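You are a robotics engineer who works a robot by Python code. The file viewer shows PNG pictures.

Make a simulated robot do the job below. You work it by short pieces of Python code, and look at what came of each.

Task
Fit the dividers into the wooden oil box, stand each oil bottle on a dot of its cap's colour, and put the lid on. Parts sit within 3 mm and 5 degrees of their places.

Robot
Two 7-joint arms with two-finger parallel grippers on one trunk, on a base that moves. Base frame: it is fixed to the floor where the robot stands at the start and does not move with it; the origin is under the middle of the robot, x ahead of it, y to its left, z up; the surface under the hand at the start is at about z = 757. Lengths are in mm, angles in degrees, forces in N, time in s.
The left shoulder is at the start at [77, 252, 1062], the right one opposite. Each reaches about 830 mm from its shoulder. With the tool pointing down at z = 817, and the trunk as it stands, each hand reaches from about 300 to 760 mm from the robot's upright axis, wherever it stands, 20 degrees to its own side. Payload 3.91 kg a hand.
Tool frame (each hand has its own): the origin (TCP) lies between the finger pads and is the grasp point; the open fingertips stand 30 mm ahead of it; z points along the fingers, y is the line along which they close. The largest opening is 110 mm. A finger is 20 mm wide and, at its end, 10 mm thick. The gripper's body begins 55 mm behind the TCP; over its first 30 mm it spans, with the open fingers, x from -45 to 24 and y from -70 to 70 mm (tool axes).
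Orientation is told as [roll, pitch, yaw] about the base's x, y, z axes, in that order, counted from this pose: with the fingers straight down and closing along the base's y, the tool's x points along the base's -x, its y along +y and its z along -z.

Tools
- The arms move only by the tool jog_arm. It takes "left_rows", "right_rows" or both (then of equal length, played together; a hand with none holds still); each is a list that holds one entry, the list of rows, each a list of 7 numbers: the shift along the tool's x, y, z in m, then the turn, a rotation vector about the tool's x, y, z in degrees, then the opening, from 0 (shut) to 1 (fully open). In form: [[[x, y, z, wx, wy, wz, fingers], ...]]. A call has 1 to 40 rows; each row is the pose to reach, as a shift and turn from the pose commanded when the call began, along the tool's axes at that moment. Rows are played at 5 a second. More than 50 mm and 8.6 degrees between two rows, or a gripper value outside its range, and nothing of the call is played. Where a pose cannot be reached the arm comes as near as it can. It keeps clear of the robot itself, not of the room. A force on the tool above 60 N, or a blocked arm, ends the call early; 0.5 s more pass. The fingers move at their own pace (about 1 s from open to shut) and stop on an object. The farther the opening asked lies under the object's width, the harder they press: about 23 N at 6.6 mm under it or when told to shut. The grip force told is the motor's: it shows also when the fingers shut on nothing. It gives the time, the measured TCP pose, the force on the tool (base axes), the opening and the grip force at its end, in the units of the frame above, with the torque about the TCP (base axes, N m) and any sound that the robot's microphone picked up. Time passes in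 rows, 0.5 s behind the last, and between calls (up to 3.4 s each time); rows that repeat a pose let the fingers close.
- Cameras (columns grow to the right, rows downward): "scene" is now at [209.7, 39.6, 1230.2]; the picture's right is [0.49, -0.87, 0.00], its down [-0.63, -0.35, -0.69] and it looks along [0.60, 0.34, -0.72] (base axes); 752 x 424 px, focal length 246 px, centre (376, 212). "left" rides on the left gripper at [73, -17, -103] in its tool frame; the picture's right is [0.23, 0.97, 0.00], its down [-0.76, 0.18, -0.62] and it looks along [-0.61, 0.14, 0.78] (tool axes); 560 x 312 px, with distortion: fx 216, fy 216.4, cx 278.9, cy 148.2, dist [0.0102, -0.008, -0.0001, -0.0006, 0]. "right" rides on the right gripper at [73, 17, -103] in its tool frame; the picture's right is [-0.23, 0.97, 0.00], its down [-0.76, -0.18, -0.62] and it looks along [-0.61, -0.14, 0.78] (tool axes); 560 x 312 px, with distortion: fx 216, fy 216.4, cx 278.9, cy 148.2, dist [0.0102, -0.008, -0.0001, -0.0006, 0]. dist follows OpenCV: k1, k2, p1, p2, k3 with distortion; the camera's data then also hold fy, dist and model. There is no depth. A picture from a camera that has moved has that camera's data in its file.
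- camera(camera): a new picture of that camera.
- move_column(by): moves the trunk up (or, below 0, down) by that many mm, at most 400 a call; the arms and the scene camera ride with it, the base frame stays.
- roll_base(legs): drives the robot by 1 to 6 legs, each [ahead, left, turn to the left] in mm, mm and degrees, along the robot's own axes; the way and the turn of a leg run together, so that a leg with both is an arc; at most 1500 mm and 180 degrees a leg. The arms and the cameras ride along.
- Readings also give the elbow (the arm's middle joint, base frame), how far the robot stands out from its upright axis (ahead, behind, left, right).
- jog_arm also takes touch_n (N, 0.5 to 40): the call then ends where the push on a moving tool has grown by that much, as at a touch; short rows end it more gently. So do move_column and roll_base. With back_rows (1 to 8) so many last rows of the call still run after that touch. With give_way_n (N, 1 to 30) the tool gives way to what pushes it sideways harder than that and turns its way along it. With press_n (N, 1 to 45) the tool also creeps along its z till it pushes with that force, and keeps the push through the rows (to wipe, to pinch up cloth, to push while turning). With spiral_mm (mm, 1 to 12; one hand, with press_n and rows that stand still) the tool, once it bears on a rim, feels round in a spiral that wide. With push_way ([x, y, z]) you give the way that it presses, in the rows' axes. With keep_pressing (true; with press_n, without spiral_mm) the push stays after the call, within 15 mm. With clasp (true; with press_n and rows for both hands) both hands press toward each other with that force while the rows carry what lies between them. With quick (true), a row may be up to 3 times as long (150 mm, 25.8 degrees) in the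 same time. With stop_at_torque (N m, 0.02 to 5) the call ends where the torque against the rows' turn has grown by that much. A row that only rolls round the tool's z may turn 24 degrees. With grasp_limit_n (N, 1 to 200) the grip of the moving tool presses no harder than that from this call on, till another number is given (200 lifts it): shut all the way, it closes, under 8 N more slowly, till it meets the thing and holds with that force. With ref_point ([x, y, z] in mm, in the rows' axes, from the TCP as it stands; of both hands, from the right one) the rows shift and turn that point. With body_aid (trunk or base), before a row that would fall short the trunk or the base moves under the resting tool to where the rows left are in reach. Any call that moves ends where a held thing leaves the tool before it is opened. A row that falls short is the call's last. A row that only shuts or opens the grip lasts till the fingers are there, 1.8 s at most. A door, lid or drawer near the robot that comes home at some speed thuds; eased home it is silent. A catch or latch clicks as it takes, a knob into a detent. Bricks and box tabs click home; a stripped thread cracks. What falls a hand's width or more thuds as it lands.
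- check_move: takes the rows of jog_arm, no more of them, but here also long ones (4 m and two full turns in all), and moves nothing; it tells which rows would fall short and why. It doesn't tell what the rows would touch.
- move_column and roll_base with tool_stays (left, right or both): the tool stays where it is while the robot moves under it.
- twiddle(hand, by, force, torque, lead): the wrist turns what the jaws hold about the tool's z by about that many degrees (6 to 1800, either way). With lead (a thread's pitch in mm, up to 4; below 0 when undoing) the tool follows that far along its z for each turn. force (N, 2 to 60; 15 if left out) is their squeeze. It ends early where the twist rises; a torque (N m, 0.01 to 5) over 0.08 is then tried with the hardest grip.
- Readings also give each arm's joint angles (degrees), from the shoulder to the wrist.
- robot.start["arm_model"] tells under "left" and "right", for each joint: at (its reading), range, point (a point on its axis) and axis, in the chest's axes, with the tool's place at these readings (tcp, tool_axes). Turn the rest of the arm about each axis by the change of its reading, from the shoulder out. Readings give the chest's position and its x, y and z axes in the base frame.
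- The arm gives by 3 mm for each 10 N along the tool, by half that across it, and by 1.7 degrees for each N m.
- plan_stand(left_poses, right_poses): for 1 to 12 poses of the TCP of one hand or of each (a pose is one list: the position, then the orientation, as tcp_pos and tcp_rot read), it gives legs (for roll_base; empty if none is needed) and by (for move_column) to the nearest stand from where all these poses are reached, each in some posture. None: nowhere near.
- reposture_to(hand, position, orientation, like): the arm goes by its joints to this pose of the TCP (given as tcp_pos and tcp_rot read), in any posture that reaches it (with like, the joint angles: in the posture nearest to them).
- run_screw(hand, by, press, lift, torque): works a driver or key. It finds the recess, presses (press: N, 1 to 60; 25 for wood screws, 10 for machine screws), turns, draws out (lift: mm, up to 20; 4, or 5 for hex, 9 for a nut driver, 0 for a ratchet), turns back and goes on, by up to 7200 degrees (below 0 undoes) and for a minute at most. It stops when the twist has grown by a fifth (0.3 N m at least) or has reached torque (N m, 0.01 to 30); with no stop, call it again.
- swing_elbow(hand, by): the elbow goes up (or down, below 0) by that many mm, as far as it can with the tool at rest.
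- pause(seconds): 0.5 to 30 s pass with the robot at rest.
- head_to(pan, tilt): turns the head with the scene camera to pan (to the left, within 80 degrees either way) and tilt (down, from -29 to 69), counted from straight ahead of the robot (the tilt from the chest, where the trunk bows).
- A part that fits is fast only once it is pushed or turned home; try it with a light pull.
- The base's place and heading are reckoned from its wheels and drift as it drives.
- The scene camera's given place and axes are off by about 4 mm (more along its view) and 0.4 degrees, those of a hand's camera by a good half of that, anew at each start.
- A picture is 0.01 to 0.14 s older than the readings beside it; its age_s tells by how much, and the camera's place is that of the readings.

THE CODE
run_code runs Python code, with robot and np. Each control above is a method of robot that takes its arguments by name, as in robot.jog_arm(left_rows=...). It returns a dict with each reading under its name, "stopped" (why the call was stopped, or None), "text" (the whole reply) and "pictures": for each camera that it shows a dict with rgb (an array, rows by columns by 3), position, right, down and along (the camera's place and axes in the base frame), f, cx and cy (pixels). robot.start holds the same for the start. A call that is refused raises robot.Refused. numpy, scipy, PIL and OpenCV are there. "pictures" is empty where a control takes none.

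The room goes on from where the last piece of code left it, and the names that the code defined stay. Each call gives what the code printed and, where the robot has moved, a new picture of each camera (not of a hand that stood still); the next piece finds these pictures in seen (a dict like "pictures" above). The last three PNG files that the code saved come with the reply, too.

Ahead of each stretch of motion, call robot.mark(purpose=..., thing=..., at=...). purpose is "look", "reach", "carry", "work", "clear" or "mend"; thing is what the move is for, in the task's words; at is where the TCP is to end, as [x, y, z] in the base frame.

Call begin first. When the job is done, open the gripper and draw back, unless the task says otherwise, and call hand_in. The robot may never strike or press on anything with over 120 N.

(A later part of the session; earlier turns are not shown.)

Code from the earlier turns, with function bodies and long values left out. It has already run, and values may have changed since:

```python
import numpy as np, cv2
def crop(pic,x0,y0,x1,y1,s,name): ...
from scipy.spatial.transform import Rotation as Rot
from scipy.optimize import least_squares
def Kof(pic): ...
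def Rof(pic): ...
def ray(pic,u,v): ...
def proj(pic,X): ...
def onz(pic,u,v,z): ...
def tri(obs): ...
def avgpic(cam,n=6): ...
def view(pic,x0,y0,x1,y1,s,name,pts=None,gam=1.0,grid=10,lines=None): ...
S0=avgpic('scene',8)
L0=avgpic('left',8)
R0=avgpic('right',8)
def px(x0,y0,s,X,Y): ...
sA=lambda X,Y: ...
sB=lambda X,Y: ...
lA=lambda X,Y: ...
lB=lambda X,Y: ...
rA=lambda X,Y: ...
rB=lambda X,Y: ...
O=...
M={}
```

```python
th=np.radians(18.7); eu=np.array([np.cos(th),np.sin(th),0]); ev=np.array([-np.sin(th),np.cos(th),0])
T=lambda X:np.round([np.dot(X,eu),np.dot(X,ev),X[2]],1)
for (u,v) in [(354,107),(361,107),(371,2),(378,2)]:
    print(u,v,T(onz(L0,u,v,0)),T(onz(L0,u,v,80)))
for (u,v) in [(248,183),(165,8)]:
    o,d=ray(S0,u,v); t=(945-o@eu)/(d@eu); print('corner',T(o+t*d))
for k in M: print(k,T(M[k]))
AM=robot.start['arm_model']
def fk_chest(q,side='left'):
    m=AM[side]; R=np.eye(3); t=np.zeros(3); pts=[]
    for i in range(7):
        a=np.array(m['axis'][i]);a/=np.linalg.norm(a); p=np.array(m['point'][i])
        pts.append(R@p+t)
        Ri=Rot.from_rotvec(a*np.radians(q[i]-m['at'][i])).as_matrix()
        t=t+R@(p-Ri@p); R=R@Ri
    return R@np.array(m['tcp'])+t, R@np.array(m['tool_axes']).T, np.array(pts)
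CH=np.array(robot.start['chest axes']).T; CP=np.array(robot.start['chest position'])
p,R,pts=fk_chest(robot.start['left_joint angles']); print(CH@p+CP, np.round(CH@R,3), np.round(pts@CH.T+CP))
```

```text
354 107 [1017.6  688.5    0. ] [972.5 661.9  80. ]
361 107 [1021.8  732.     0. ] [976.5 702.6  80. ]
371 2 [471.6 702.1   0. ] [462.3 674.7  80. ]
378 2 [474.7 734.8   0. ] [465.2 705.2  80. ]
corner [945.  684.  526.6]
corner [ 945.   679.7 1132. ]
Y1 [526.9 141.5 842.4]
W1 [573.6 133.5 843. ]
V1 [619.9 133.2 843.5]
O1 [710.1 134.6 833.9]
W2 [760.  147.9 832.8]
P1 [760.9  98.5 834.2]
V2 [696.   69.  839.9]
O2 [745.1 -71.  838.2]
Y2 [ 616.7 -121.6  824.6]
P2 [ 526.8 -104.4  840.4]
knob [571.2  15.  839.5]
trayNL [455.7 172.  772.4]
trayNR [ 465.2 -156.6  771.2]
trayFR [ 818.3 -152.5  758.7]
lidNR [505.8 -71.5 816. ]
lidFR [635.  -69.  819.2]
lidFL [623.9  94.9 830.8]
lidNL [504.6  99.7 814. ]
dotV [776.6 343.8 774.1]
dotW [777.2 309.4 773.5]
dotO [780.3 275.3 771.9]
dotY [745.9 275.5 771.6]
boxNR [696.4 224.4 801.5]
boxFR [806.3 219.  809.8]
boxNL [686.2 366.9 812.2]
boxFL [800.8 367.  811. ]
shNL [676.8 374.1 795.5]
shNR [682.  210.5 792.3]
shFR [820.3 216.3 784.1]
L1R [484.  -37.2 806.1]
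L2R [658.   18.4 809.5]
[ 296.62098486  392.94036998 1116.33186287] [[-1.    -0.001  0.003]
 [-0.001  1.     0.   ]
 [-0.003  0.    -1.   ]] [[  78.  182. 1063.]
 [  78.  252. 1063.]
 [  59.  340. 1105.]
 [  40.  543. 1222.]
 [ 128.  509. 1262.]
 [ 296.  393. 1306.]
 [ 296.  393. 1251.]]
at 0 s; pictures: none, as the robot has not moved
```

```python
RD=np.diag([-1.,1,-1])
def Rrpy(rpy): return Rot.from_euler('xyz',rpy,degrees=True).as_matrix()@RD
def B(u,v,z): return u*eu+v*ev+np.array([0,0,z])
rng=np.array(AM['left']['range'])
def ik(pos,R,q0,CHm,CPm):
    def f(q):
        p,Rr,_=fk_chest(q); 
        mid=(q-rng.mean(1))/(rng[:,1]-rng[:,0])*2
        return np.r_[(CHm@p+CPm-pos),200*Rot.from_matrix((CHm@Rr).T@R).as_rotvec(),0.5*mid**3,0.001*(q-q0)]
    s=least_squares(f,np.clip(q0,rng[:,0]+1,rng[:,1]-1),bounds=(rng[:,0],rng[:,1]))
    p,Rr,pts=fk_chest(s.x)
    return s.x,np.linalg.norm(s.fun[:6]),CHm@pts[3]+CPm
q0=np.array(robot.start['left_joint angles'])
tests=[(485,25,815,90),(485,25,815,-90),(790,-80,815,90),(790,-80,815,-90),(790,-80,815,180),(745,292,815,90),(745,292,815,-90),(745,292,815,0),(778,344,850,0),(778,344,930,0),(527,141,850,0),(527,-104,850,0),(617,-121,850,0)]
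for (bx,by,h) in [(110,0,0),(120,0,-10),(150,0,0)]:
    Rz=Rot.from_euler('z',h,degrees=True).as_matrix(); CHm=Rz@CH; CPm=Rz@CP+[bx,by,0]
    print('stand',bx,by,h,'shoulder',T(CHm@np.array([20,252,0])+CPm))
    for u,v,z,y in tests:
        q,e,el=ik(B(u,v,z),Rrpy([0,0,18.7+y]),q0,CHm,CPm); print((u,v,z,y),np.round(q),round(e,1),T(el))
for ys in (90,-90):
    print(robot.plan_stand(left_poses=[[*B(u,v,z),0,0,18.7+y] for u,v,z,y in tests if y in (0,ys)])['text'])
```

```text
stand 110 0 0 shoulder [ 258.5  178.1 1062.5]
(485, 25, 815, 90) [-17. 147.  30. 133. 111. -39. 172.] 45.8 [ 533.5  263.4 1232.2]
(485, 25, 815, -90) [-39. 137.  57. 139.  83. -67.  22.] 0.0 [ 563.8  295.8 1130.5]
(790, -80, 815, 90) [-64. 147.  90.  77.  85. -77. 153.] 47.0 [ 586.9  231.8 1031.3]
(790, -80, 815, -90) [-64. 147.  90.  77.  85. -77. -27.] 47.0 [ 586.8  231.8 1031.2]
(790, -80, 815, 180) [ -64.  147.   90.   77.   85.  -77. -117.] 47.0 [ 586.8  231.8 1031.2]
(745, 292, 815, 90) [-22. 116.  29.  88. 108. -64. 120.] 0.0 [ 489.8  408.6 1133.6]
(745, 292, 815, -90) [102.  73. -74.  88.  84. -86. -57.] 0.0 [ 471.5  433.3 1027.8]
(745, 292, 815, 0) [102.  73. -74.  88.  84. -86.  33.] 0.0 [ 471.5  433.3 1027.7]
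(778, 344, 850, 0) [110.  72. -76.  75.  86. -90.  21.] 0.0 [ 480.6  426.8 1040.3]
(778, 344, 930, 0) [-14. 116.  34.  74. 112. -81.  18.] 0.0 [ 478.9  410.9 1157. ]
(527, 141, 850, 0) [ -9. 115.  29. 141.  91. -67.  84.] 0.0 [ 468.3  418.5 1161.9]
(527, -104, 850, 0) [-62. 147.  90. 120.  86. -85. 106.] 23.4 [ 587.8  231.5 1042.6]
(617, -121, 850, 0) [-61. 147.  90. 105.  86. -83.  91.] 32.7 [ 588.   231.4 1046.2]
stand 120 0 -10 shoulder [ 302.7  144.9 1062.5]
(485, 25, 815, 90) [ -3. 147.   9. 143. 113. -27. 172.] 49.0 [ 552.7  210.3 1274.4]
(485, 25, 815, -90) [-47. 121.  63. 144.  83. -76.  23.] 22.2 [ 602.6  290.5 1085.5]
(790, -80, 815, 90) [-46. 143.  59.  77. 106. -70. 153.] 0.0 [ 633.5  166.6 1104.7]
(790, -80, 815, -90) [-47. 143.  62.  77. 104. -71. -26.] 0.0 [ 634.   169.1 1099.2]
(790, -80, 815, 180) [ -48.  143.   62.   77.  103.  -71. -116.] 0.0 [ 634.1  169.6 1097.9]
(745, 292, 815, 90) [ 28. 103. -19.  97. 101. -66. 122.] 0.0 [ 488.5  415.7 1124.2]
(745, 292, 815, -90) [ -6.  84.  32.  97.  85. -85. -57.] 0.0 [ 471.5  431.9 1034.4]
(745, 292, 815, 0) [ -6.  84.  32.  97.  85. -85.  33.] 0.0 [ 471.4  432.  1034.3]
(778, 344, 850, 0) [ 29. 101. -14.  84. 104. -74.  20.] 0.0 [ 488.5  416.9 1118.6]
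(778, 344, 930, 0) [ 34. 108. -13.  83. 109. -81.  18.] 0.0 [ 479.3  411.7 1159. ]
(527, 141, 850, 0) [ 29. 116. -15. 144.  96. -59.  77.] 22.2 [ 481.1  391.7 1200.2]
(527, -104, 850, 0) [-40. 143.  66. 128.  94. -71. 116.] 0.0 [ 627.   170.8 1138.7]
(617, -121, 850, 0) [-41. 143.  65. 111.  98. -72.  98.] 0.0 [ 628.1  173.1 1133.1]
stand 150 0 0 shoulder [ 296.4  165.3 1062.5]
(485, 25, 815, 90) [-13. 147.  25. 140. 111. -35. 172.] 56.6 [ 560.5  256.  1246.1]
(485, 25, 815, -90) [-46. 135.  63. 144.  82. -73.  27.] 10.2 [ 604.6  288.2 1102.2]
(790, -80, 815, 90) [-64. 147.  90.  81.  85. -81. 157.] 24.7 [ 624.7  219.  1030.6]
(790, -80, 815, -90) [-64. 147.  90.  81.  85. -81. -23.] 24.7 [ 624.7  219.  1030.6]
(790, -80, 815, 180) [ -64.  147.   90.   81.   85.  -81. -113.] 24.8 [ 624.7  219.  1030.6]
(745, 292, 815, 90) [-11. 111.  20.  97. 103. -64. 124.] 0.0 [ 497.3  422.3 1135.2]
(745, 292, 815, -90) [ 94.  80. -68.  97.  85. -86. -55.] 0.0 [ 477.9  444.2 1031.8]
(745, 292, 815, 0) [ 94.  80. -67.  97.  85. -86.  35.] 0.0 [ 477.8  444.3 1031.7]
(778, 344, 850, 0) [103.  79. -70.  85.  86. -90.  24.] 0.0 [ 484.8  440.5 1041.2]
(778, 344, 930, 0) [ 118.   78.  -75.   84.   88. -101.   24.] 0.0 [ 489.5  438.  1063.2]
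(527, 141, 850, 0) [-34. 102.  59. 144.  90. -82.  84.] 16.7 [ 489.   437.3 1086.9]
(527, -104, 850, 0) [-62. 147.  90. 127.  85. -86. 113.] 20.9 [ 625.5  218.7 1040.3]
(617, -121, 850, 0) [-61. 147.  90. 111.  86. -85.  97.] 22.6 [ 625.8  218.6 1045.1]
legs: [[150.0, 75.0, 0.0]]
by: 100.0
legs: [[150.0, 75.0, 0.0]]
by: 100.0
at 0 s; pictures: scene
```

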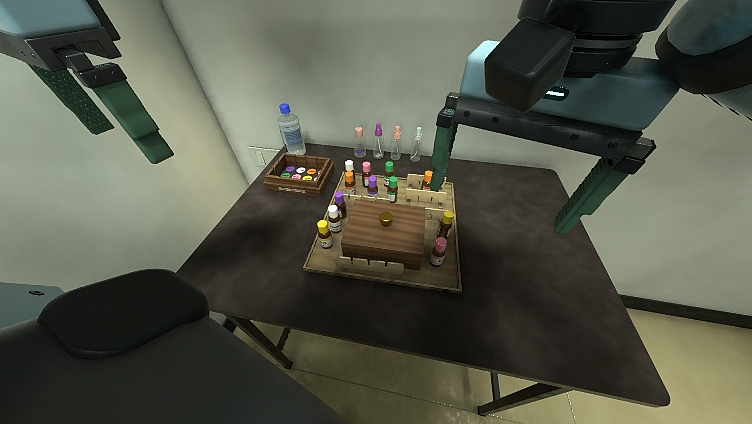

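```python
mL=AM['left']; AX=np.array([np.array(a)/np.linalg.norm(a) for a in mL['axis']]); PT=np.array(mL['point']); AT=np.array(mL['at'])
def rodr(a,t):
    K=np.array([[0,-a[2],a[1]],[a[2],0,-a[0]],[-a[1],a[0],0]]); return np.eye(3)+np.sin(t)*K+(1-np.cos(t))*K@K
TA=np.array(mL['tool_axes']).T; TP=np.array(mL['tcp'])
def fkj(q):
    R=np.eye(3);t=np.zeros(3);ps=[];as_=[]
    for i in range(7):
        ps.append(R@PT[i]+t); as_.append(R@AX[i]); Ri=rodr(AX[i],np.radians(q[i]-AT[i])); t=t+R@(PT[i]-Ri@PT[i]); R=R@Ri
    p=R@TP+t; ps=np.array(ps); as_=np.array(as_)
    J=np.vstack([np.cross(as_,p-ps).T,200*as_.T])*np.pi/180
    return p,R@TA,J,ps
def ik2(pos,R,q,CHm,CPm,it=60):
    pos=CHm.T@(pos-CPm); R=CHm.T@R; q=q.copy(); hw=(rng[:,1]-rng[:,0])/2
    for k in range(it):
        p,Rr,J,ps=fkj(q); e=np.r_[pos-p,200*cv2.Rodrigues(R@Rr.T)[0].ravel()]
        Jp=J.T@np.linalg.inv(J@J.T+0.05*np.eye(6)); m=(q-rng.mean(1))/hw
        dq=Jp@e+(np.eye(7)-Jp@J)@(-15*m**5)
        q=np.clip(q+dq*min(1,15/max(1e-9,abs(dq).max())),rng[:,0],rng[:,1])
    return q,np.linalg.norm(e),CHm@ps[3]+CPm
tests=[(485,25,815,-90),(790,-80,815,-90),(790,-80,900,-90),(745,292,815,-90),(745,292,815,0),(778,344,850,0),(778,344,930,0),(527,141,850,0),(527,141,930,0),(527,-104,850,0),(617,-121,930,0)]
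res=[]
for h in (-10,-20,-30):
  for bu in (60,90,120):
    for bv in (-120,-60,0):
        b=B(bu,bv,0); Rz=Rot.from_euler('z',h,degrees=True).as_matrix(); CHm=Rz@CH; CPm=Rz@CP+b
        ms=[];es=[];q4=[];elv=[]
        for u,v,z,y in tests:
            q,e,el=ik2(B(u,v,z),Rrpy([0,0,18.7+y]),np.array([20,115,10,100,110,-70,30.+y]),CHm,CPm,40)
            ms.append(np.minimum(q-rng[:,0],rng[:,1]-q).min()); es.append(e); q4.append(q[3]); elv.append(el@ev)
        res.append((min(ms),max(es),h,bu,bv,np.argmin(ms),min(q4),max(q4),max(elv),*T(CHm@np.array([20,252,0])+CPm)[:2]))
for r in sorted(res,key=lambda r:-r[0]+r[1])[:12]: print(np.round(r,1).tolist())
```

```text
[1.2, 0.3, -10.0, 60.0, -60.0, 0.0, 61.6, 142.8, 403.4, 249.0, 123.4]
[0.0, 12.7, -20.0, 60.0, 0.0, 0.0, 68.4, 144.0, 422.5, 278.0, 147.8]
[0.0, 14.9, -10.0, 60.0, -120.0, 0.0, 52.1, 144.0, 365.5, 249.0, 63.4]
[0.0, 31.4, -10.0, 90.0, -60.0, 0.0, 72.2, 144.0, 410.3, 279.0, 123.4]
[0.0, 35.8, -10.0, 90.0, 0.0, 1.0, 63.3, 144.0, 434.8, 279.0, 183.4]
[0.0, 48.7, -10.0, 120.0, 0.0, 0.0, 72.8, 144.0, 452.4, 309.0, 183.4]
[0.0, 49.0, -20.0, 60.0, -60.0, 0.0, 67.9, 144.0, 392.1, 278.0, 87.8]
[0.0, 54.2, -20.0, 90.0, 0.0, 0.0, 77.8, 144.0, 430.6, 308.0, 147.8]
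[0.0, 59.3, -10.0, 90.0, -120.0, 0.0, 63.8, 144.0, 371.4, 279.0, 63.4]
[0.0, 65.4, -20.0, 60.0, -120.0, 0.0, 55.6, 144.0, 346.0, 278.0, 27.8]
[0.0, 70.6, -30.0, 60.0, 0.0, 0.0, 77.8, 144.0, 414.4, 300.3, 107.7]
[0.0, 71.7, -10.0, 60.0, 0.0, 1.0, 52.8, 138.8, 426.8, 249.0, 183.4]
at 0 s; pictures: none, as the robot has not moved
```

```python
res=[]
for h in (-10,-17,-24,-31):
  for bu in (-20,10,40):
    for bv in (-90,-50,-10,30):
        b=B(bu,bv,0); Rz=Rot.from_euler('z',h,degrees=True).as_matrix(); CHm=Rz@CH; CPm=Rz@CP+b
        ms=[];es=[];q4=[];elv=[];q2=[]
        for u,v,z,y in tests:
            q,e,el=ik2(B(u,v,z),Rrpy([0,0,18.7+y]),np.array([20,115,10,100,110,-70,30.+y]),CHm,CPm,30)
            ms.append(np.minimum(q-rng[:,0],rng[:,1]-q).min()); es.append(e); q4.append(q[3]); elv.append(el@ev);q2.append(q[1])
        res.append((min(ms),max(es),h,bu,bv,np.argmin(ms),min(q4),max(q4),max(q2),max(elv),*T(CHm@np.array([20,252,0])+CPm)[:2]))
for r in sorted(res,key=lambda r:-r[0]+r[1])[:14]: print(np.round(r,1).tolist())
```

```text
[8.3, 0.4, -24.0, -20.0, -10.0, 1.0, 42.3, 135.4, 138.7, 392.7, 207.7, 122.2]
[6.8, 0.3, -31.0, -20.0, 30.0, 0.0, 48.1, 137.2, 131.5, 403.3, 222.2, 133.5]
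[6.5, 0.2, -24.0, -20.0, -50.0, 0.0, 33.9, 137.5, 132.9, 369.3, 207.7, 82.2]
[6.5, 0.3, -24.0, 10.0, 30.0, 0.0, 50.0, 137.5, 139.9, 418.8, 237.7, 162.2]
[5.6, 0.3, -17.0, 10.0, -50.0, 0.0, 48.6, 138.4, 140.9, 388.6, 219.9, 109.0]
[4.3, 0.2, -31.0, -20.0, -10.0, 0.0, 46.2, 139.7, 127.5, 382.5, 222.2, 93.5]
[3.7, 0.2, -17.0, 10.0, -90.0, 0.0, 38.2, 140.3, 135.6, 362.8, 219.9, 69.0]
[3.2, 0.2, -24.0, 10.0, -10.0, 0.0, 57.2, 140.8, 134.1, 401.1, 237.7, 122.2]
[3.2, 0.3, -17.0, 40.0, -10.0, 0.0, 58.0, 140.8, 142.6, 416.3, 249.9, 149.0]
[3.0, 0.3, -10.0, 40.0, -90.0, 0.0, 49.7, 141.0, 143.7, 381.4, 229.0, 93.4]
[2.9, 0.2, -31.0, -20.0, -50.0, 0.0, 34.0, 141.1, 132.3, 356.6, 222.2, 53.5]
[5.5, 3.8, -24.0, -20.0, -90.0, 0.0, 14.1, 138.5, 127.8, 341.7, 207.7, 42.2]
[1.5, 0.2, -31.0, 10.0, 30.0, 0.0, 61.3, 142.5, 127.8, 411.9, 252.2, 133.5]
[1.0, 0.2, -24.0, 40.0, 30.0, 7.0, 62.5, 143.0, 136.4, 425.4, 267.7, 162.2]
at 0 s; pictures: none, as the robot has not moved
```

```python
robot.mark(purpose="reach",thing="dividers",at=[428,232,1116])
r=robot.roll_base(legs=[[3,-15,-23]])
print(r['text'])
```

```text
time_s: 1.9
left_tcp_pos: [424.1, 233.0, 1115.6]
left_tcp_rot: [0.0, -0.1, -22.6]
left_wrist_force: [-0.8, -0.8, 0.7]
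left_moment: [-0.01, 0.0, 0.02]
left_opening: 109.9
left_gripper_force: 0.1
left_joint angles: [56.0, 118.0, 10.1, 123.5, 132.0, -102.1, 34.7]
left_elbow: [242.6, 468.5, 1218.8]
right_tcp_pos: [407.4, -161.4, 1081.6]
right_tcp_rot: [-0.1, -0.1, -22.7]
right_wrist_force: [-0.8, -0.7, 0.5]
right_moment: [0.01, 0.03, 0.0]
right_opening: 110.0
right_gripper_force: 0.0
right_joint angles: [132.8, 4.8, -65.3, 90.1, 101.6, -115.2, 90.2]
right_elbow: [278.1, -403.9, 1136.0]
trunk travel left (down, up): [-325.0, 189.0]
robot x, y, heading: [-2.4, -19.5, -22.7]
stands out: [489.0, 311.0, 624.0, 322.0]
chest position: [55.5, -39.5, 1072.0]
chest axes: [[0.7804, -0.3255, -0.5339], [0.385, 0.9229, 0.0001], [0.4927, -0.2057, 0.8456]]
head pan, tilt: [29.2, 46.2]
at 2 s; pictures: scene, right, left
```

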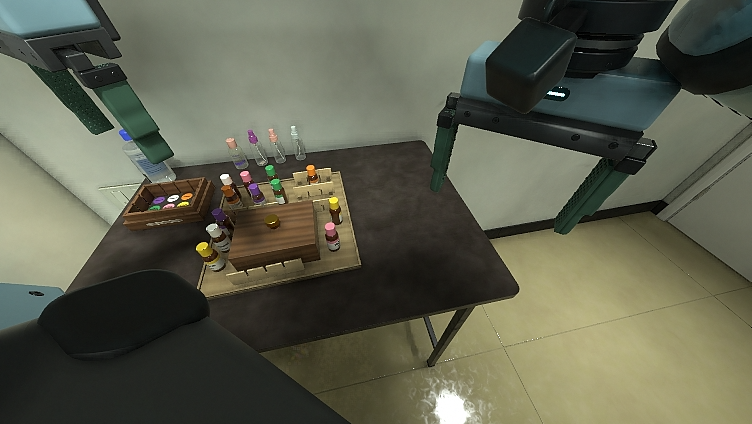

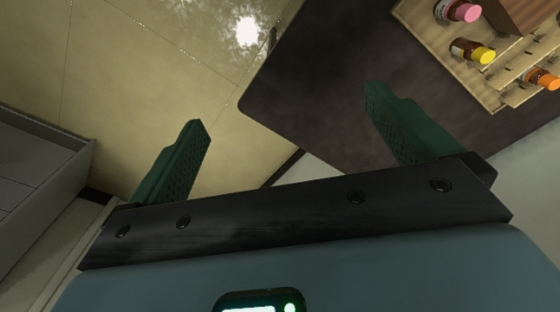

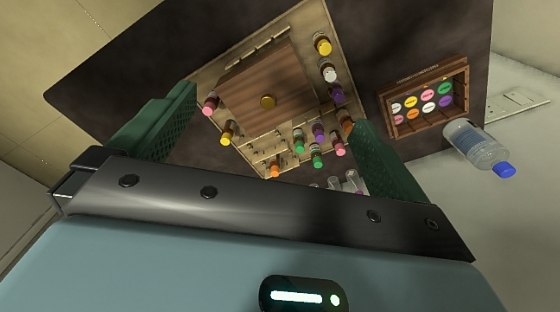

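```python
def avgpic(cam,n=6):
    ps=[robot.camera(camera=cam)['pictures'][cam] for i in range(n)]
    p=dict(ps[-1]); p['rgb']=np.clip(np.mean([q['rgb'].astype(float) for q in ps],0)+.5,0,255).astype(np.uint8)
    if cam=='scene': p['cx']=375.5;p['cy']=211.5
    return p
last=r
S1=avgpic('scene',8);L1=avgpic('left',8);R1=avgpic('right',8)
view(L1,185,0,365,190,6,'a.png',gam=0.8)
view(S1,190,155,370,305,7,'b.png',gam=0.8)
view(L1,365,45,525,190,7,'c.png',gam=0.8)
```

```text
at 2 s; pictures: a.png, b.png, c.png
```

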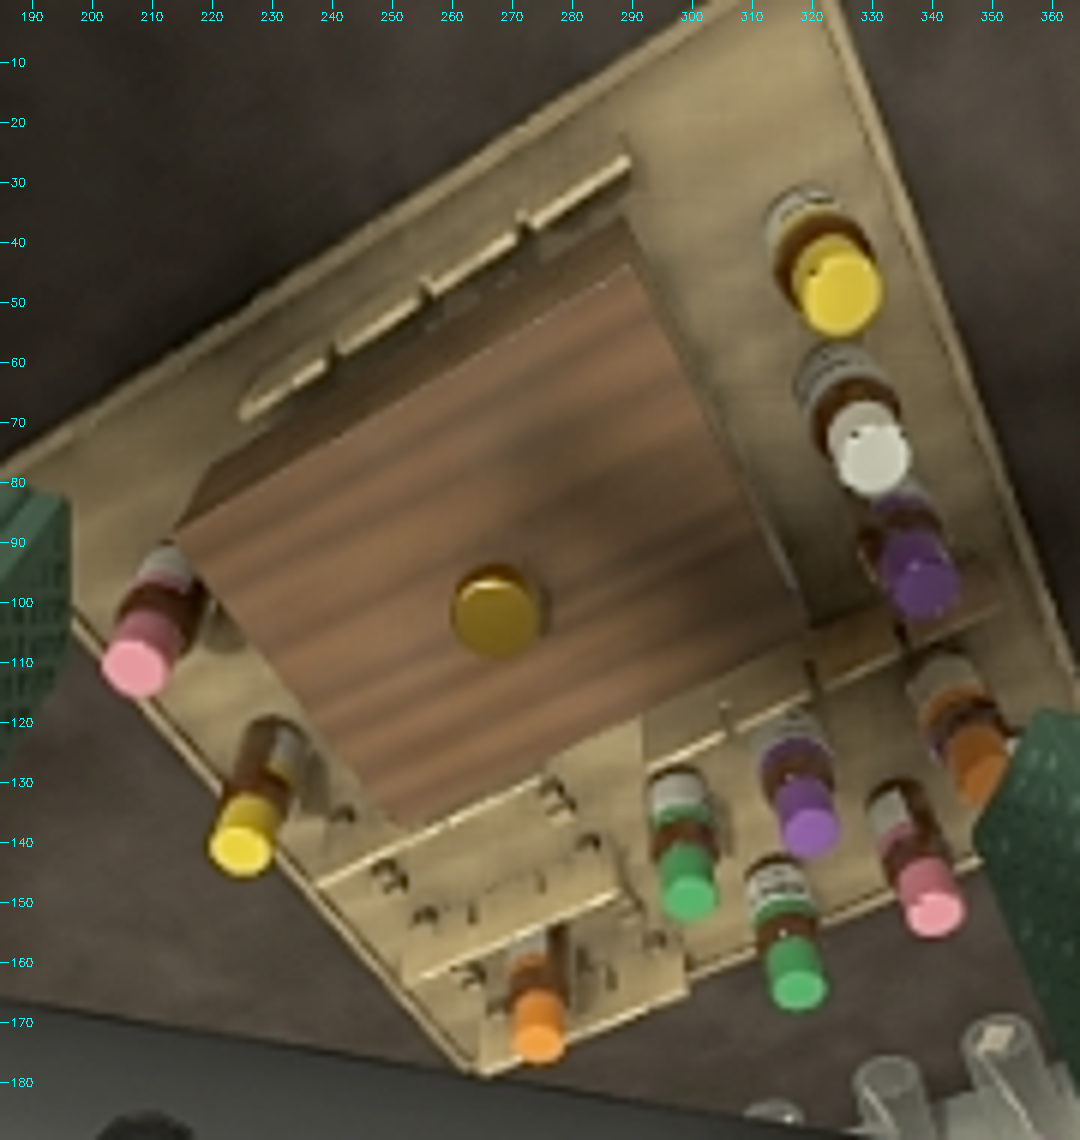

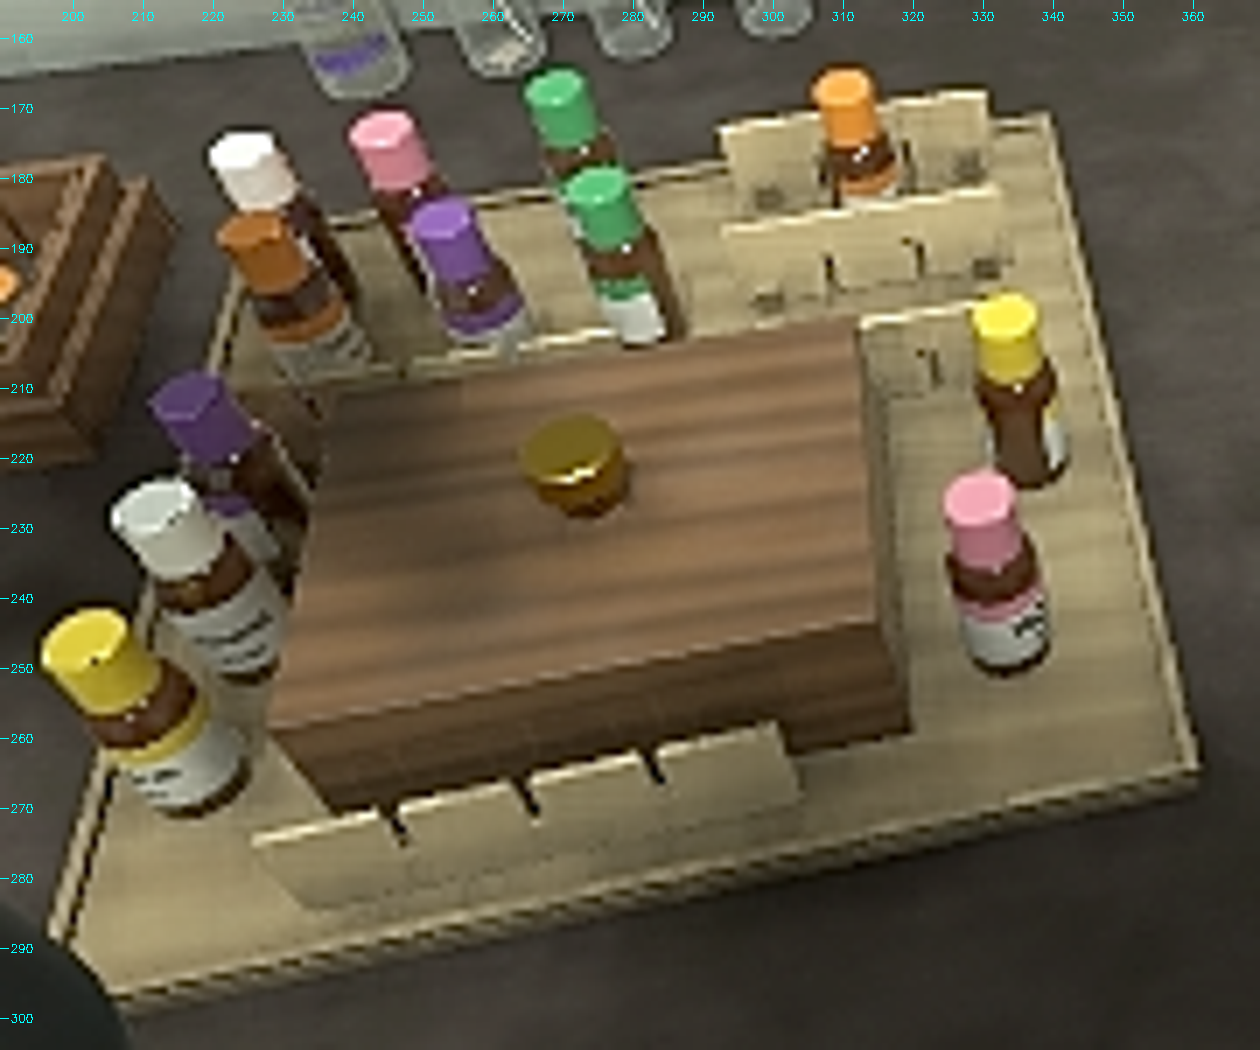

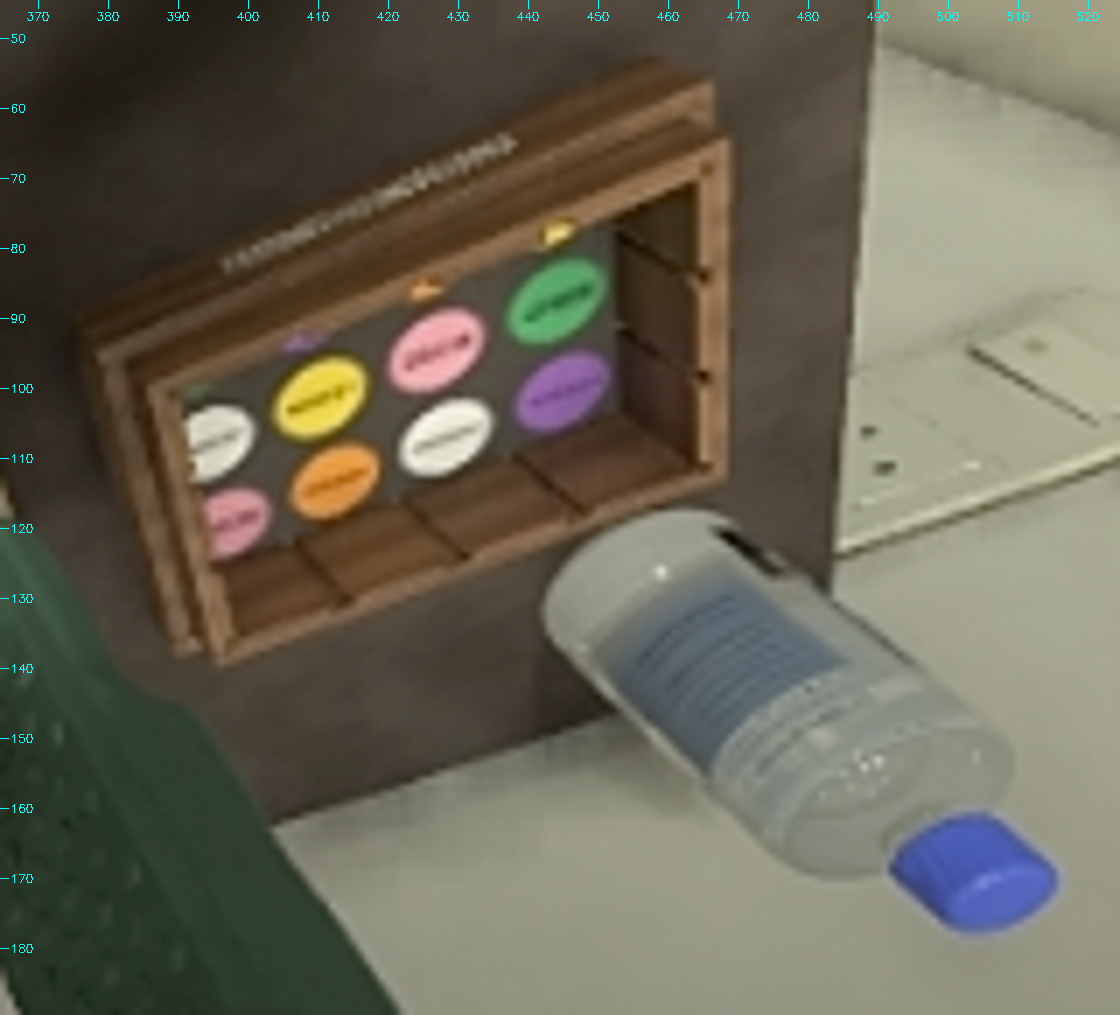

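```python
view(R1,385,0,560,125,7,'a.png',gam=0.8)
view(S1,110,120,230,240,9,'b.png',gam=0.8)
view(S1,420,20,680,250,4,'c.png',gam=0.7)
```

```text
at 2 s; pictures: a.png, b.png, c.png
```

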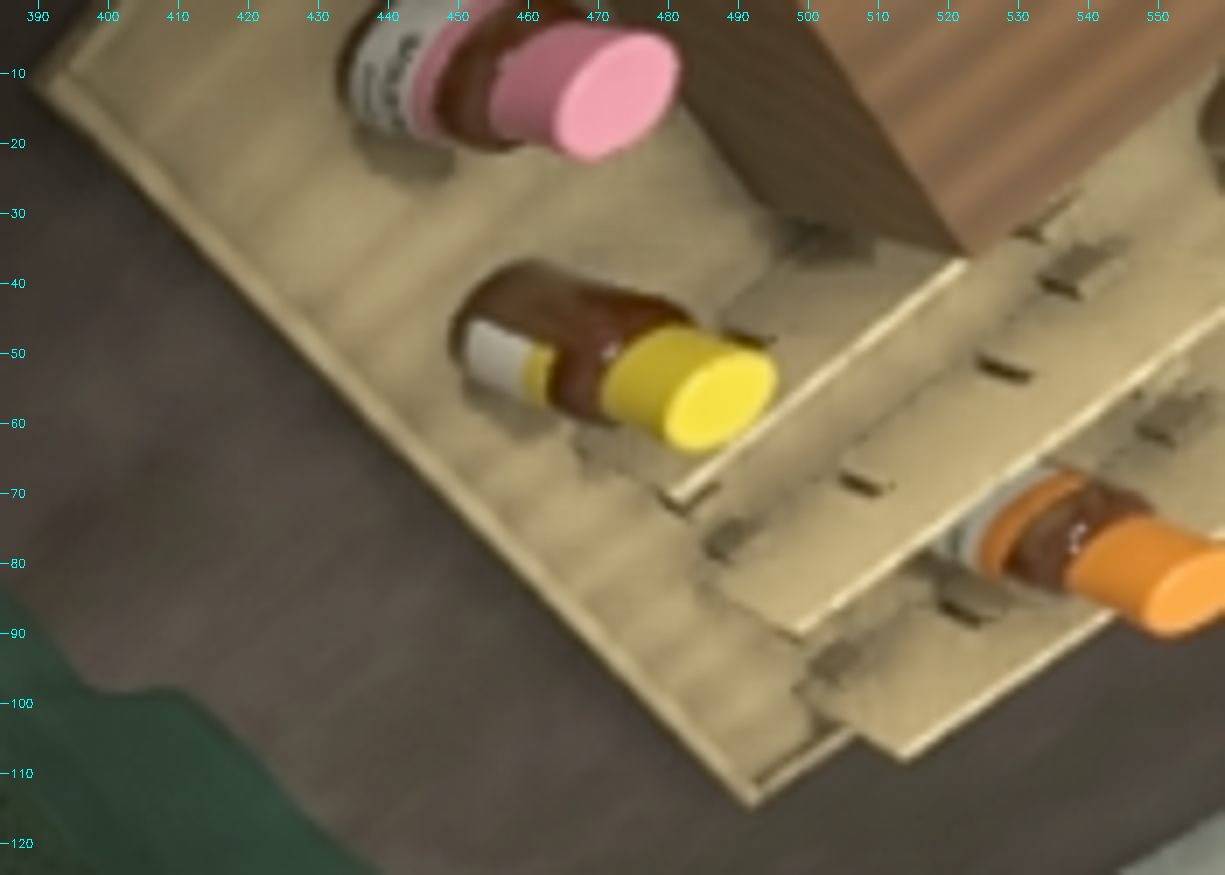

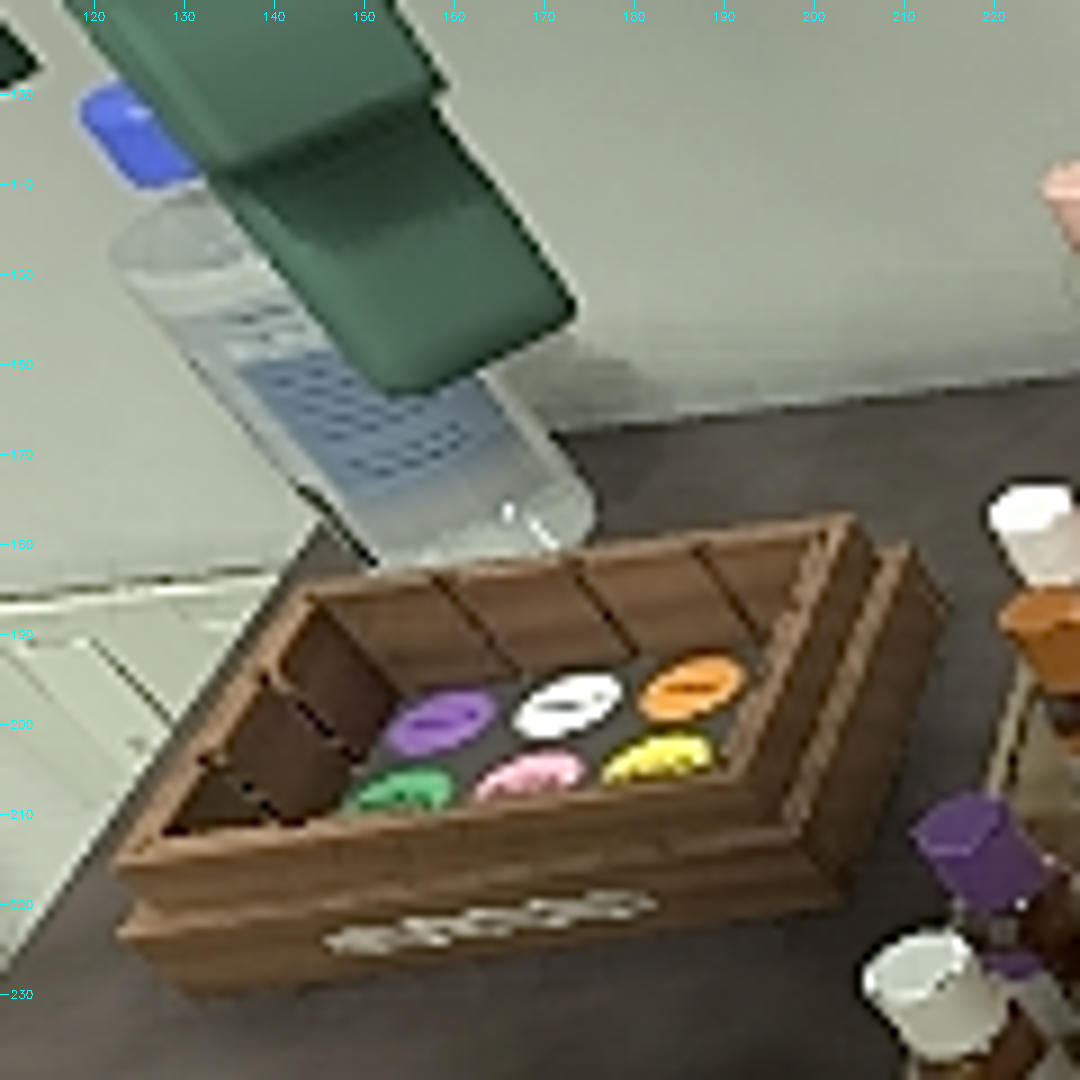

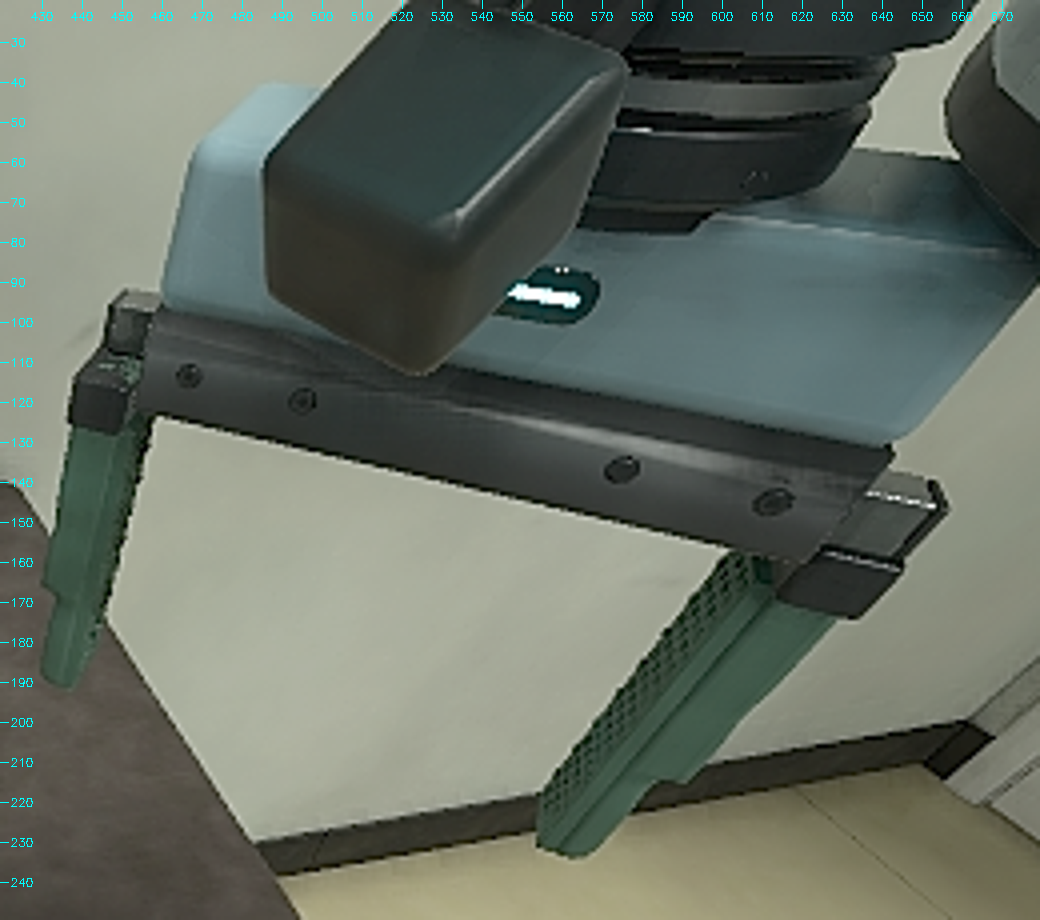

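```python
for p,c,g in ((S0,'scene',0),(L0,'left',0),(R0,'right',0),(S1,'scene',1),(L1,'left',1),(R1,'right',1)): p['cam']=c;p['grp']=g
a=lambda X,Y:(L1,*px(185,0,6,X,Y)); b=lambda X,Y:(S1,*px(190,155,7,X,Y)); c=lambda X,Y:(L1,*px(365,45,7,X,Y))
d=lambda X,Y:(R1,*px(385,0,7,X,Y)); e=lambda X,Y:(S1,*px(110,120,9,X,Y))
add={'Y1':[a(841,295),b(88,638)],'W1':[a(873,457),b(155,505)],'V1':[a(922,586),b(190,397)],'O1':[b(254,232)],'W2':[b(245,150)],
'P1':[a(935,913),b(383,129)],'V2':[a(811,831),b(443,217)],'O2':[a(540,1044),b(843,86)],'Y2':[a(241,848),b(1005,316),d(721,399)],
'P2':[a(135,668),b(980,496),d(616,95)],'knob':[a(497,616),b(572,446)],
'G1':[a(690,898),b(598,188),sB(653,203)],'G2':[a(798,989),b(556,87),sB(626,96)],
'trayNR':[b(1200,768),d(33,88)],'trayFR':[b(1050,114),d(752,806)],
'lidNR':[a(174,534),b(875,620)],'lidFR':[a(400,828),b(857,318),d(969,258)],'lidFL':[a(808,630),b(332,392)],'lidNL':[a(628,264),b(265,724)],
'lidNRb':[b(912,732),rA(328,358),sB(838,838),a(212,466)],
'dotV':[c(562,391),e(441,722)],'dotW':[c(446,437),e(568,705)],'dotO':[c(335,480),e(693,688)],'dotY':[c(321,398)],
'dotG':[c(557,301),lA(783,391)],'dotP':[c(437,350),lA(635,402)],
'boxNR':[c(148,387),e(738,780)],'boxFR':[c(218,667),e(853,514)],'boxNL':[c(732,138),e(115,862)],'boxFL':[c(726,478),e(300,592)],
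'shNL':[c(713,79),e(118,935)],'shNR':[c(96,355),e(795,832)],'shFR':[c(178,657),e(912,543)],
'L1R':[a(241,415),b(778,722)],'L1L':[a(630,159),b(252,840)],'L2R':[a(646,768),b(612,332)],'L2L':[a(997,604),lB(1028,581)],
'S1R':[a(318,886),d(672,497),rA(380,842)],'S2R':[a(410,984),b(1000,188),d(795,633),sB(1027,302),rA(448,951)],'S2L':[a(620,893),b(722,232),sB(741,272)],
'S3R':[a(485,1075),b(987,93),d(905,757)],'S3L':[a(688,990),b(720,130),sB(755,170)],
'wcap':[c(1002,895),(S0,284.2,106.5)],
}
for k,v in add.items(): O.setdefault(k,[]); O[k]=O[k]+v
O['lidFL']=[o for o in O['lidFL'] if o[0] is not S0]
def corr(pic,ce,be=None):
    p=dict(pic); Rc=Rof(pic).T
    pos=np.array(pic['position'])+Rc@ce[:3]; Rc=Rc@Rot.from_rotvec(np.radians(ce[3:6])).as_matrix()
    if be is not None:
        Rb=Rot.from_rotvec(np.radians(be[3:6])).as_matrix(); pos=Rb@pos+be[:3]; Rc=Rb@Rc
    p['position']=pos; p['right'],p['down'],p['along']=Rc.T; return p
keys=list(O); X0=np.array([tri(O[k])[0] for k in keys])
caps=['Y1','W1','V1','O1','W2','P1','V2','O2','Y2','P2','G1','G2']
ci={'scene':0,'left':1,'right':2}
def resid(x):
    ce=x[:18].reshape(3,6); be=x[18:24]; X=x[24:].reshape(-1,3); out=[]; cache={}
    for i,k in enumerate(keys):
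        for pic,u,v in O[k]:
            if id(pic) not in cache: cache[id(pic)]=corr(pic,ce[ci[pic['cam']]],be if pic['grp']==0 else None)
            out+=list((proj(cache[id(pic)],X[i])[0]-[u,v])/0.35)
    out+=list(ce[0]/[2.3,2.3,4,.25,.25,.25])+list(ce[1]/[1.4,1.4,2.3,.15,.15,.15])+list(ce[2]/[1.4,1.4,2.3,.15,.15,.15])+list(be/[4,4,.5,.05,.05,.5])
    zc=np.array([X[keys.index(k),2] for k in caps]); out+=list((zc-zc.mean())/0.3)
    for g in (['lidNR','lidFR','lidFL','lidNL'],['L1R','L1L','L2R','L2L','S1R','S2R','S2L','S3R','S3L'],['boxNR','boxFR','boxNL','boxFL'],['shNL','shNR','shFR'],['dotV','dotW','dotO','dotY','dotG','dotP'],['trayNL','trayNR','trayFR']):
        zc=np.array([X[keys.index(k),2] for k in g]); out+=list((zc-zc.mean())/0.3)
    return np.array(out)
s=least_squares(resid,np.r_[np.zeros(24),X0.ravel()],loss='soft_l1')
print(np.round(s.x[:24].reshape(4,6),2), np.sqrt(np.mean(s.fun**2)))
CE=s.x[:18].reshape(3,6)
for i,k in enumerate(keys): M[k]=s.x[24+3*i:27+3*i]; print(k,np.round(M[k],1),T(M[k]))
# finger profile
Rt=Rrpy(last['right_tcp_rot']); pt=np.array(last['right_tcp_pos']); Sc=corr(S1,CE[0])
for X,Y in [(540,850),(578,858),(600,845),(655,782),(690,780),(745,715),(838,618),(775,597),(854,618),(903,570),(948,505),(885,575)]:
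    o,dd=ray(Sc,*px(420,20,4,X,Y)); o=Rt.T@(o-pt); dd=Rt.T@dd
    print((X,Y),np.round(o+dd*(10-o[0])/dd[0],1))
```

```text
[[ 1.54 -4.25  3.47  0.02  0.05  0.01]
 [ 0.36 -0.65 -0.94 -0.26  0.01 -0.19]
 [-0.19 -0.2   0.07 -0.12 -0.09  0.14]
 [-0.31 -0.11 -0.85  0.01  0.02  0.15]] 0.8193167237920682
Y1 [455.9 303.4 842.4] [529.1 141.2 842.4]
W1 [502.8 311.5 842.5] [576.1 133.8 842.5]
V1 [546.6 326.2 842.5] [622.3 133.8 842.5]
O1 [623.8 349.  842.4] [702.7 130.6 842.4]
W2 [664.9 375.7 842.4] [750.3 142.6 842.4]
P1 [682.7 331.8 842.4] [753.1  95.4 842.4]
V2 [636.7 287.5 842.4] [695.3  68.1 842.4]
O2 [727.1 171.6 842.4] [743.7 -70.6 842.4]
Y2 [610.2  81.9 842.4] [ 604.3 -118.   842.4]
P2 [533.5  71.2 842.3] [ 528.2 -103.7  842.3]
knob [531.  193.3 851. ] [564.9  12.8 851. ]
trayNL [379.1 309.8 773. ] [458.4 171.9 773. ]
trayNR [492.1   2.  773. ] [ 466.8 -155.9  773. ]
trayFR [809.1 117.5 773.1] [ 804.  -148.1  773.1]
lidNR [497.1  94.2 829.4] [501.1 -70.2 829.4]
lidFR [617.7 136.7 829.3] [629.  -68.6 829.3]
lidFL [563.5 291.5 829.5] [627.2  95.4 829.5]
lidNL [442.4 248.5 829.5] [498.7  93.6 829.5]
dotV [631.3 579.9 769.7] [783.9 346.9 769.7]
dotW [642.7 547.1 769.7] [784.2 312.1 769.7]
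dotO [654.3 514.2 769.6] [784.7 277.3 769.6]
dotY [621.6 503.1 769.6] [750.1 277.3 769.6]
boxNR [584.6 429.7 808.6] [691.5 219.6 808.6]
boxFR [696.2 468.2 808.7] [809.5 220.3 808.7]
boxNL [536.8 572.3 808.6] [691.9 369.9 808.6]
boxFL [645.6 609.4 808.6] [806.9 370.3 808.6]
shNL [526.6 575.7 791.3] [683.4 376.5 791.3]
shNR [581.7 420.5 791.4] [685.8 211.9 791.4]
shFR [703.4 462.  791.3] [814.4 212.1 791.3]
L1R [472.5 120.7 805.8] [486.3 -37.2 805.8]
L2R [624.  230.9 805.8] [665.1  18.6 805.8]
G1 [660.2 240.7 842.3] [702.6  16.3 842.3]
G2 [714.1 278.8 842.4] [765.8  35.2 842.4]
lidNRb [497.9  94.  768.4] [501.8 -70.6 768.4]
dotG [598.5 568.4 769.6] [749.2 346.5 769.6]
dotP [609.8 535.8 769.6] [749.4 312.  769.6]
L1L [420.6 251.7 805.7] [479.1 103.6 805.7]
L2L [576.8 360.2 805.7] [661.8 156.3 805.7]
S1R [658.8  91.3 805.7] [ 653.3 -124.8  805.7]
S2R [718.3 113.6 805.7] [ 716.8 -122.7  805.7]
S2L [682.4 212.4 805.7] [714.5 -17.6 805.7]
S3R [779.4 136.1 805.7] [ 781.8 -121.   805.7]
S3L [741.9 234.  805.7] [777.8 -16.2 805.7]
wcap [733.8 651.9 909.6] [904.  382.2 909.6]
(540, 850) [ 10.  -57.   28.9]
(578, 858) [ 10.  -64.1  27.6]
(600, 845) [ 10.  -65.7  21.9]
(655, 782) [ 10.  -65.6   1.3]
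(690, 780) [ 10.  -70.2  -1.7]
(745, 715) [ 10.  -69.5 -19.6]
(838, 618) [ 10.  -69.9 -43. ]
(775, 597) [ 10.  -60.1 -44. ]
(854, 618) [ 10.  -71.7 -43.7]
(903, 570) [ 10.  -72.2 -53.8]
(948, 505) [ 10.  -70.4 -65.5]
(885, 575) [ 10.  -70.7 -52.3]
at 2 s; pictures: none, as the robot has not moved
```

```python
from scipy.spatial.transform import Slerp
from scipy.ndimage import gaussian_filter1d
TH=18.7
def RY(y,roll=0,pitch=0): return Rrpy([roll,pitch,TH+y])
def cur(): return np.array(last['left_tcp_pos'],float),Rrpy(last['left_tcp_rot'])
OPEN=[1.0]
def mkrows(wps,vmax=42,wmax=7.5,rnd=14,ease=(0.35,0.7),tail=(0.7,0.35)):
    # wps: list of (pos, R, opening); smooth path from the present pose
    p0,R0_=cur(); Ps=[p0]+[np.array(w[0],float) for w in wps]; Rs=[R0_]+[w[1] for w in wps]; Gs=[OPEN[0]]+[w[2] for w in wps]
    rr=Rot.from_matrix(np.array(Rs))
    seg=[max(np.linalg.norm(Ps[i+1]-Ps[i])/vmax,np.degrees((rr[i].inv()*rr[i+1]).magnitude())/wmax,1e-3) for i in range(len(wps))]
    ts=np.r_[0,np.cumsum(seg)]; Tt=ts[-1]; N=600; t=np.linspace(0,Tt,N)
    Pd=np.array([np.interp(t,ts,[p[k] for p in Ps]) for k in range(3)]).T
    if len(wps)>1 and rnd>0:
        sg=min(rnd/vmax/Tt*N,N/8); pad=int(4*sg)+1
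        ext=np.vstack([2*Pd[0]-Pd[pad:0:-1],Pd,2*Pd[-1]-Pd[-2:-pad-2:-1]])
        Pd=gaussian_filter1d(ext,sg,axis=0)[pad:-pad]
    w=list(ease)+list(tail); n=max(0,int(np.ceil(Tt-sum(w))))
    w=list(ease)+[1.]*n+list(tail)
    if Tt<0.35: w=[1.]
    elif Tt<1.0: w=[.5,.5]
    elif Tt<1.5: w=[.4,.7,.4]
    tk=np.cumsum(w)/sum(w)*Tt; tk[-1]=Tt; sl=Slerp(ts,rr); rows=[]
    for x in tk:
        p=np.array([np.interp(x,t,Pd[:,k]) for k in range(3)]); R=sl([min(x,Tt)]).as_matrix()[0]
        rows.append([*(R0_.T@(p-p0)/1000),*np.degrees(Rot.from_matrix(R0_.T@R).as_rotvec()),float(np.interp(x,ts,Gs))])
    return [[float(a) for a in r_] for r_ in rows]
def status(r):
    p=np.array(r['left_tcp_pos']); rot=np.array(r['left_tcp_rot'])
    print('t',r['time_s'],'stop',r['stopped'],'| T',T(p),'rot',rot[:2],round(rot[2]-TH,2),'F',r['left_wrist_force'],'M',r['left_moment'],'open',r['left_opening'],'grip',r['left_gripper_force'])
    print('   q',r['left_joint angles'],'elbow',T(np.array(r['left_elbow'])))
    known=('time_s','left_','right_','trunk','robot x','stands','chest','head')
    for l in r['text'].split('\n'):
        if l and not l.startswith(known): print('   >',l)
def play(rows,**kw):
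    global last
    r=robot.jog_arm(left_rows=[rows],**kw); last=r; OPEN[0]=rows[-1][6]; status(r); return r
def go(wps,hold=0,kw={},**k):
    rows=mkrows(wps,**k); rows+= [rows[-1]]*hold
    return play(rows,**kw)
def chk(wps,**k):
    rows=mkrows(wps,**k); print(len(rows),robot.check_move(left_rows=[rows])['text'])
def snap(n=6):
    p=avgpic('left',n); p['cam']='left'; p['grp']=1; p['tcp']=cur(); return p
chk([(B(482,48,900),RY(-87),0.5)])
chk([(B(482,48,900),RY(-87),0.5),(B(482,40,828),RY(-87),0.1),(B(482,40,900),RY(-87),0.1),(B(732,300,900),RY(-90),0.1),(B(732,300,830),RY(-90),0.1)])
chk([(B(780,-70,900),RY(-87),0.5),(B(780,-70,820),RY(-87),0.1),(B(780,-70,900),RY(-87),0.1),(B(750,330,900),RY(0),0.1),(B(750,330,820),RY(0),0.1)])
```

```text
8 every row is in reach
22 every row is in reach
29 every row is in reach
at 2 s; pictures: scene
```

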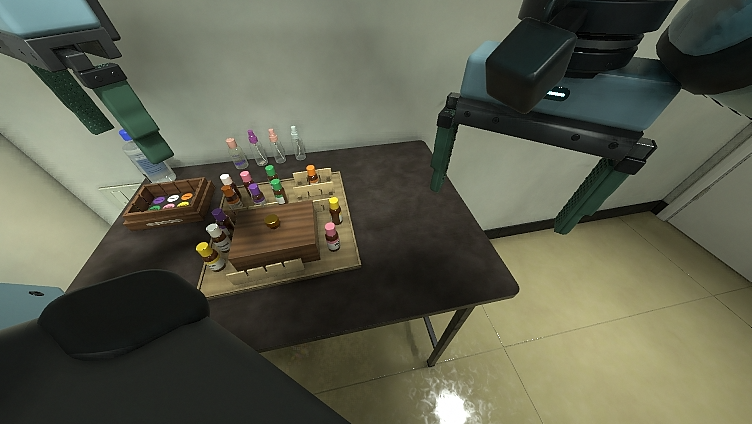

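```python
robot.mark(purpose="reach",thing="near long divider",at=B(482,48,890).tolist())
go([(B(482,58,980),RY(-87),0.6)])
L2_=snap()
go([(B(482,48,890),RY(-87),0.45)])
L3=snap()
view(L2_,0,0,560,220,2,'a.png',gam=0.8,grid=50)
view(L3,160,0,440,200,4,'b.png',gam=0.8)
```

```text
t 4.4 stop None | T [480.   57.6 981.4] rot [-0.3  0.1] -86.9 F [0.1, 1.2, 0.3] M [0.0, -0.04, 0.0] open 66.1 grip 0.0
   q [47.6, 99.3, 4.6, 136.9, 111.1, -97.0, 1.8] elbow [ 442.9  360.5 1123.9]
   > left joints allow a turn about the tool's z of: [170.0, -200.0]
t 6.1 stop None | T [483.1  47.8 888.8] rot [0.2 0.2] -87.5 F [-0.3, -0.3, 0.2] M [0.0, 0.04, 0.0] open 49.7 grip 0.1
   q [35.7, 98.0, -3.1, 140.3, 95.1, -84.2, 3.5] elbow [ 457.5  351.8 1110.5]
   > left joints allow a turn about the tool's z of: [170.0, -170.0]
at 6 s; pictures: scene, left, a.png, b.png
```

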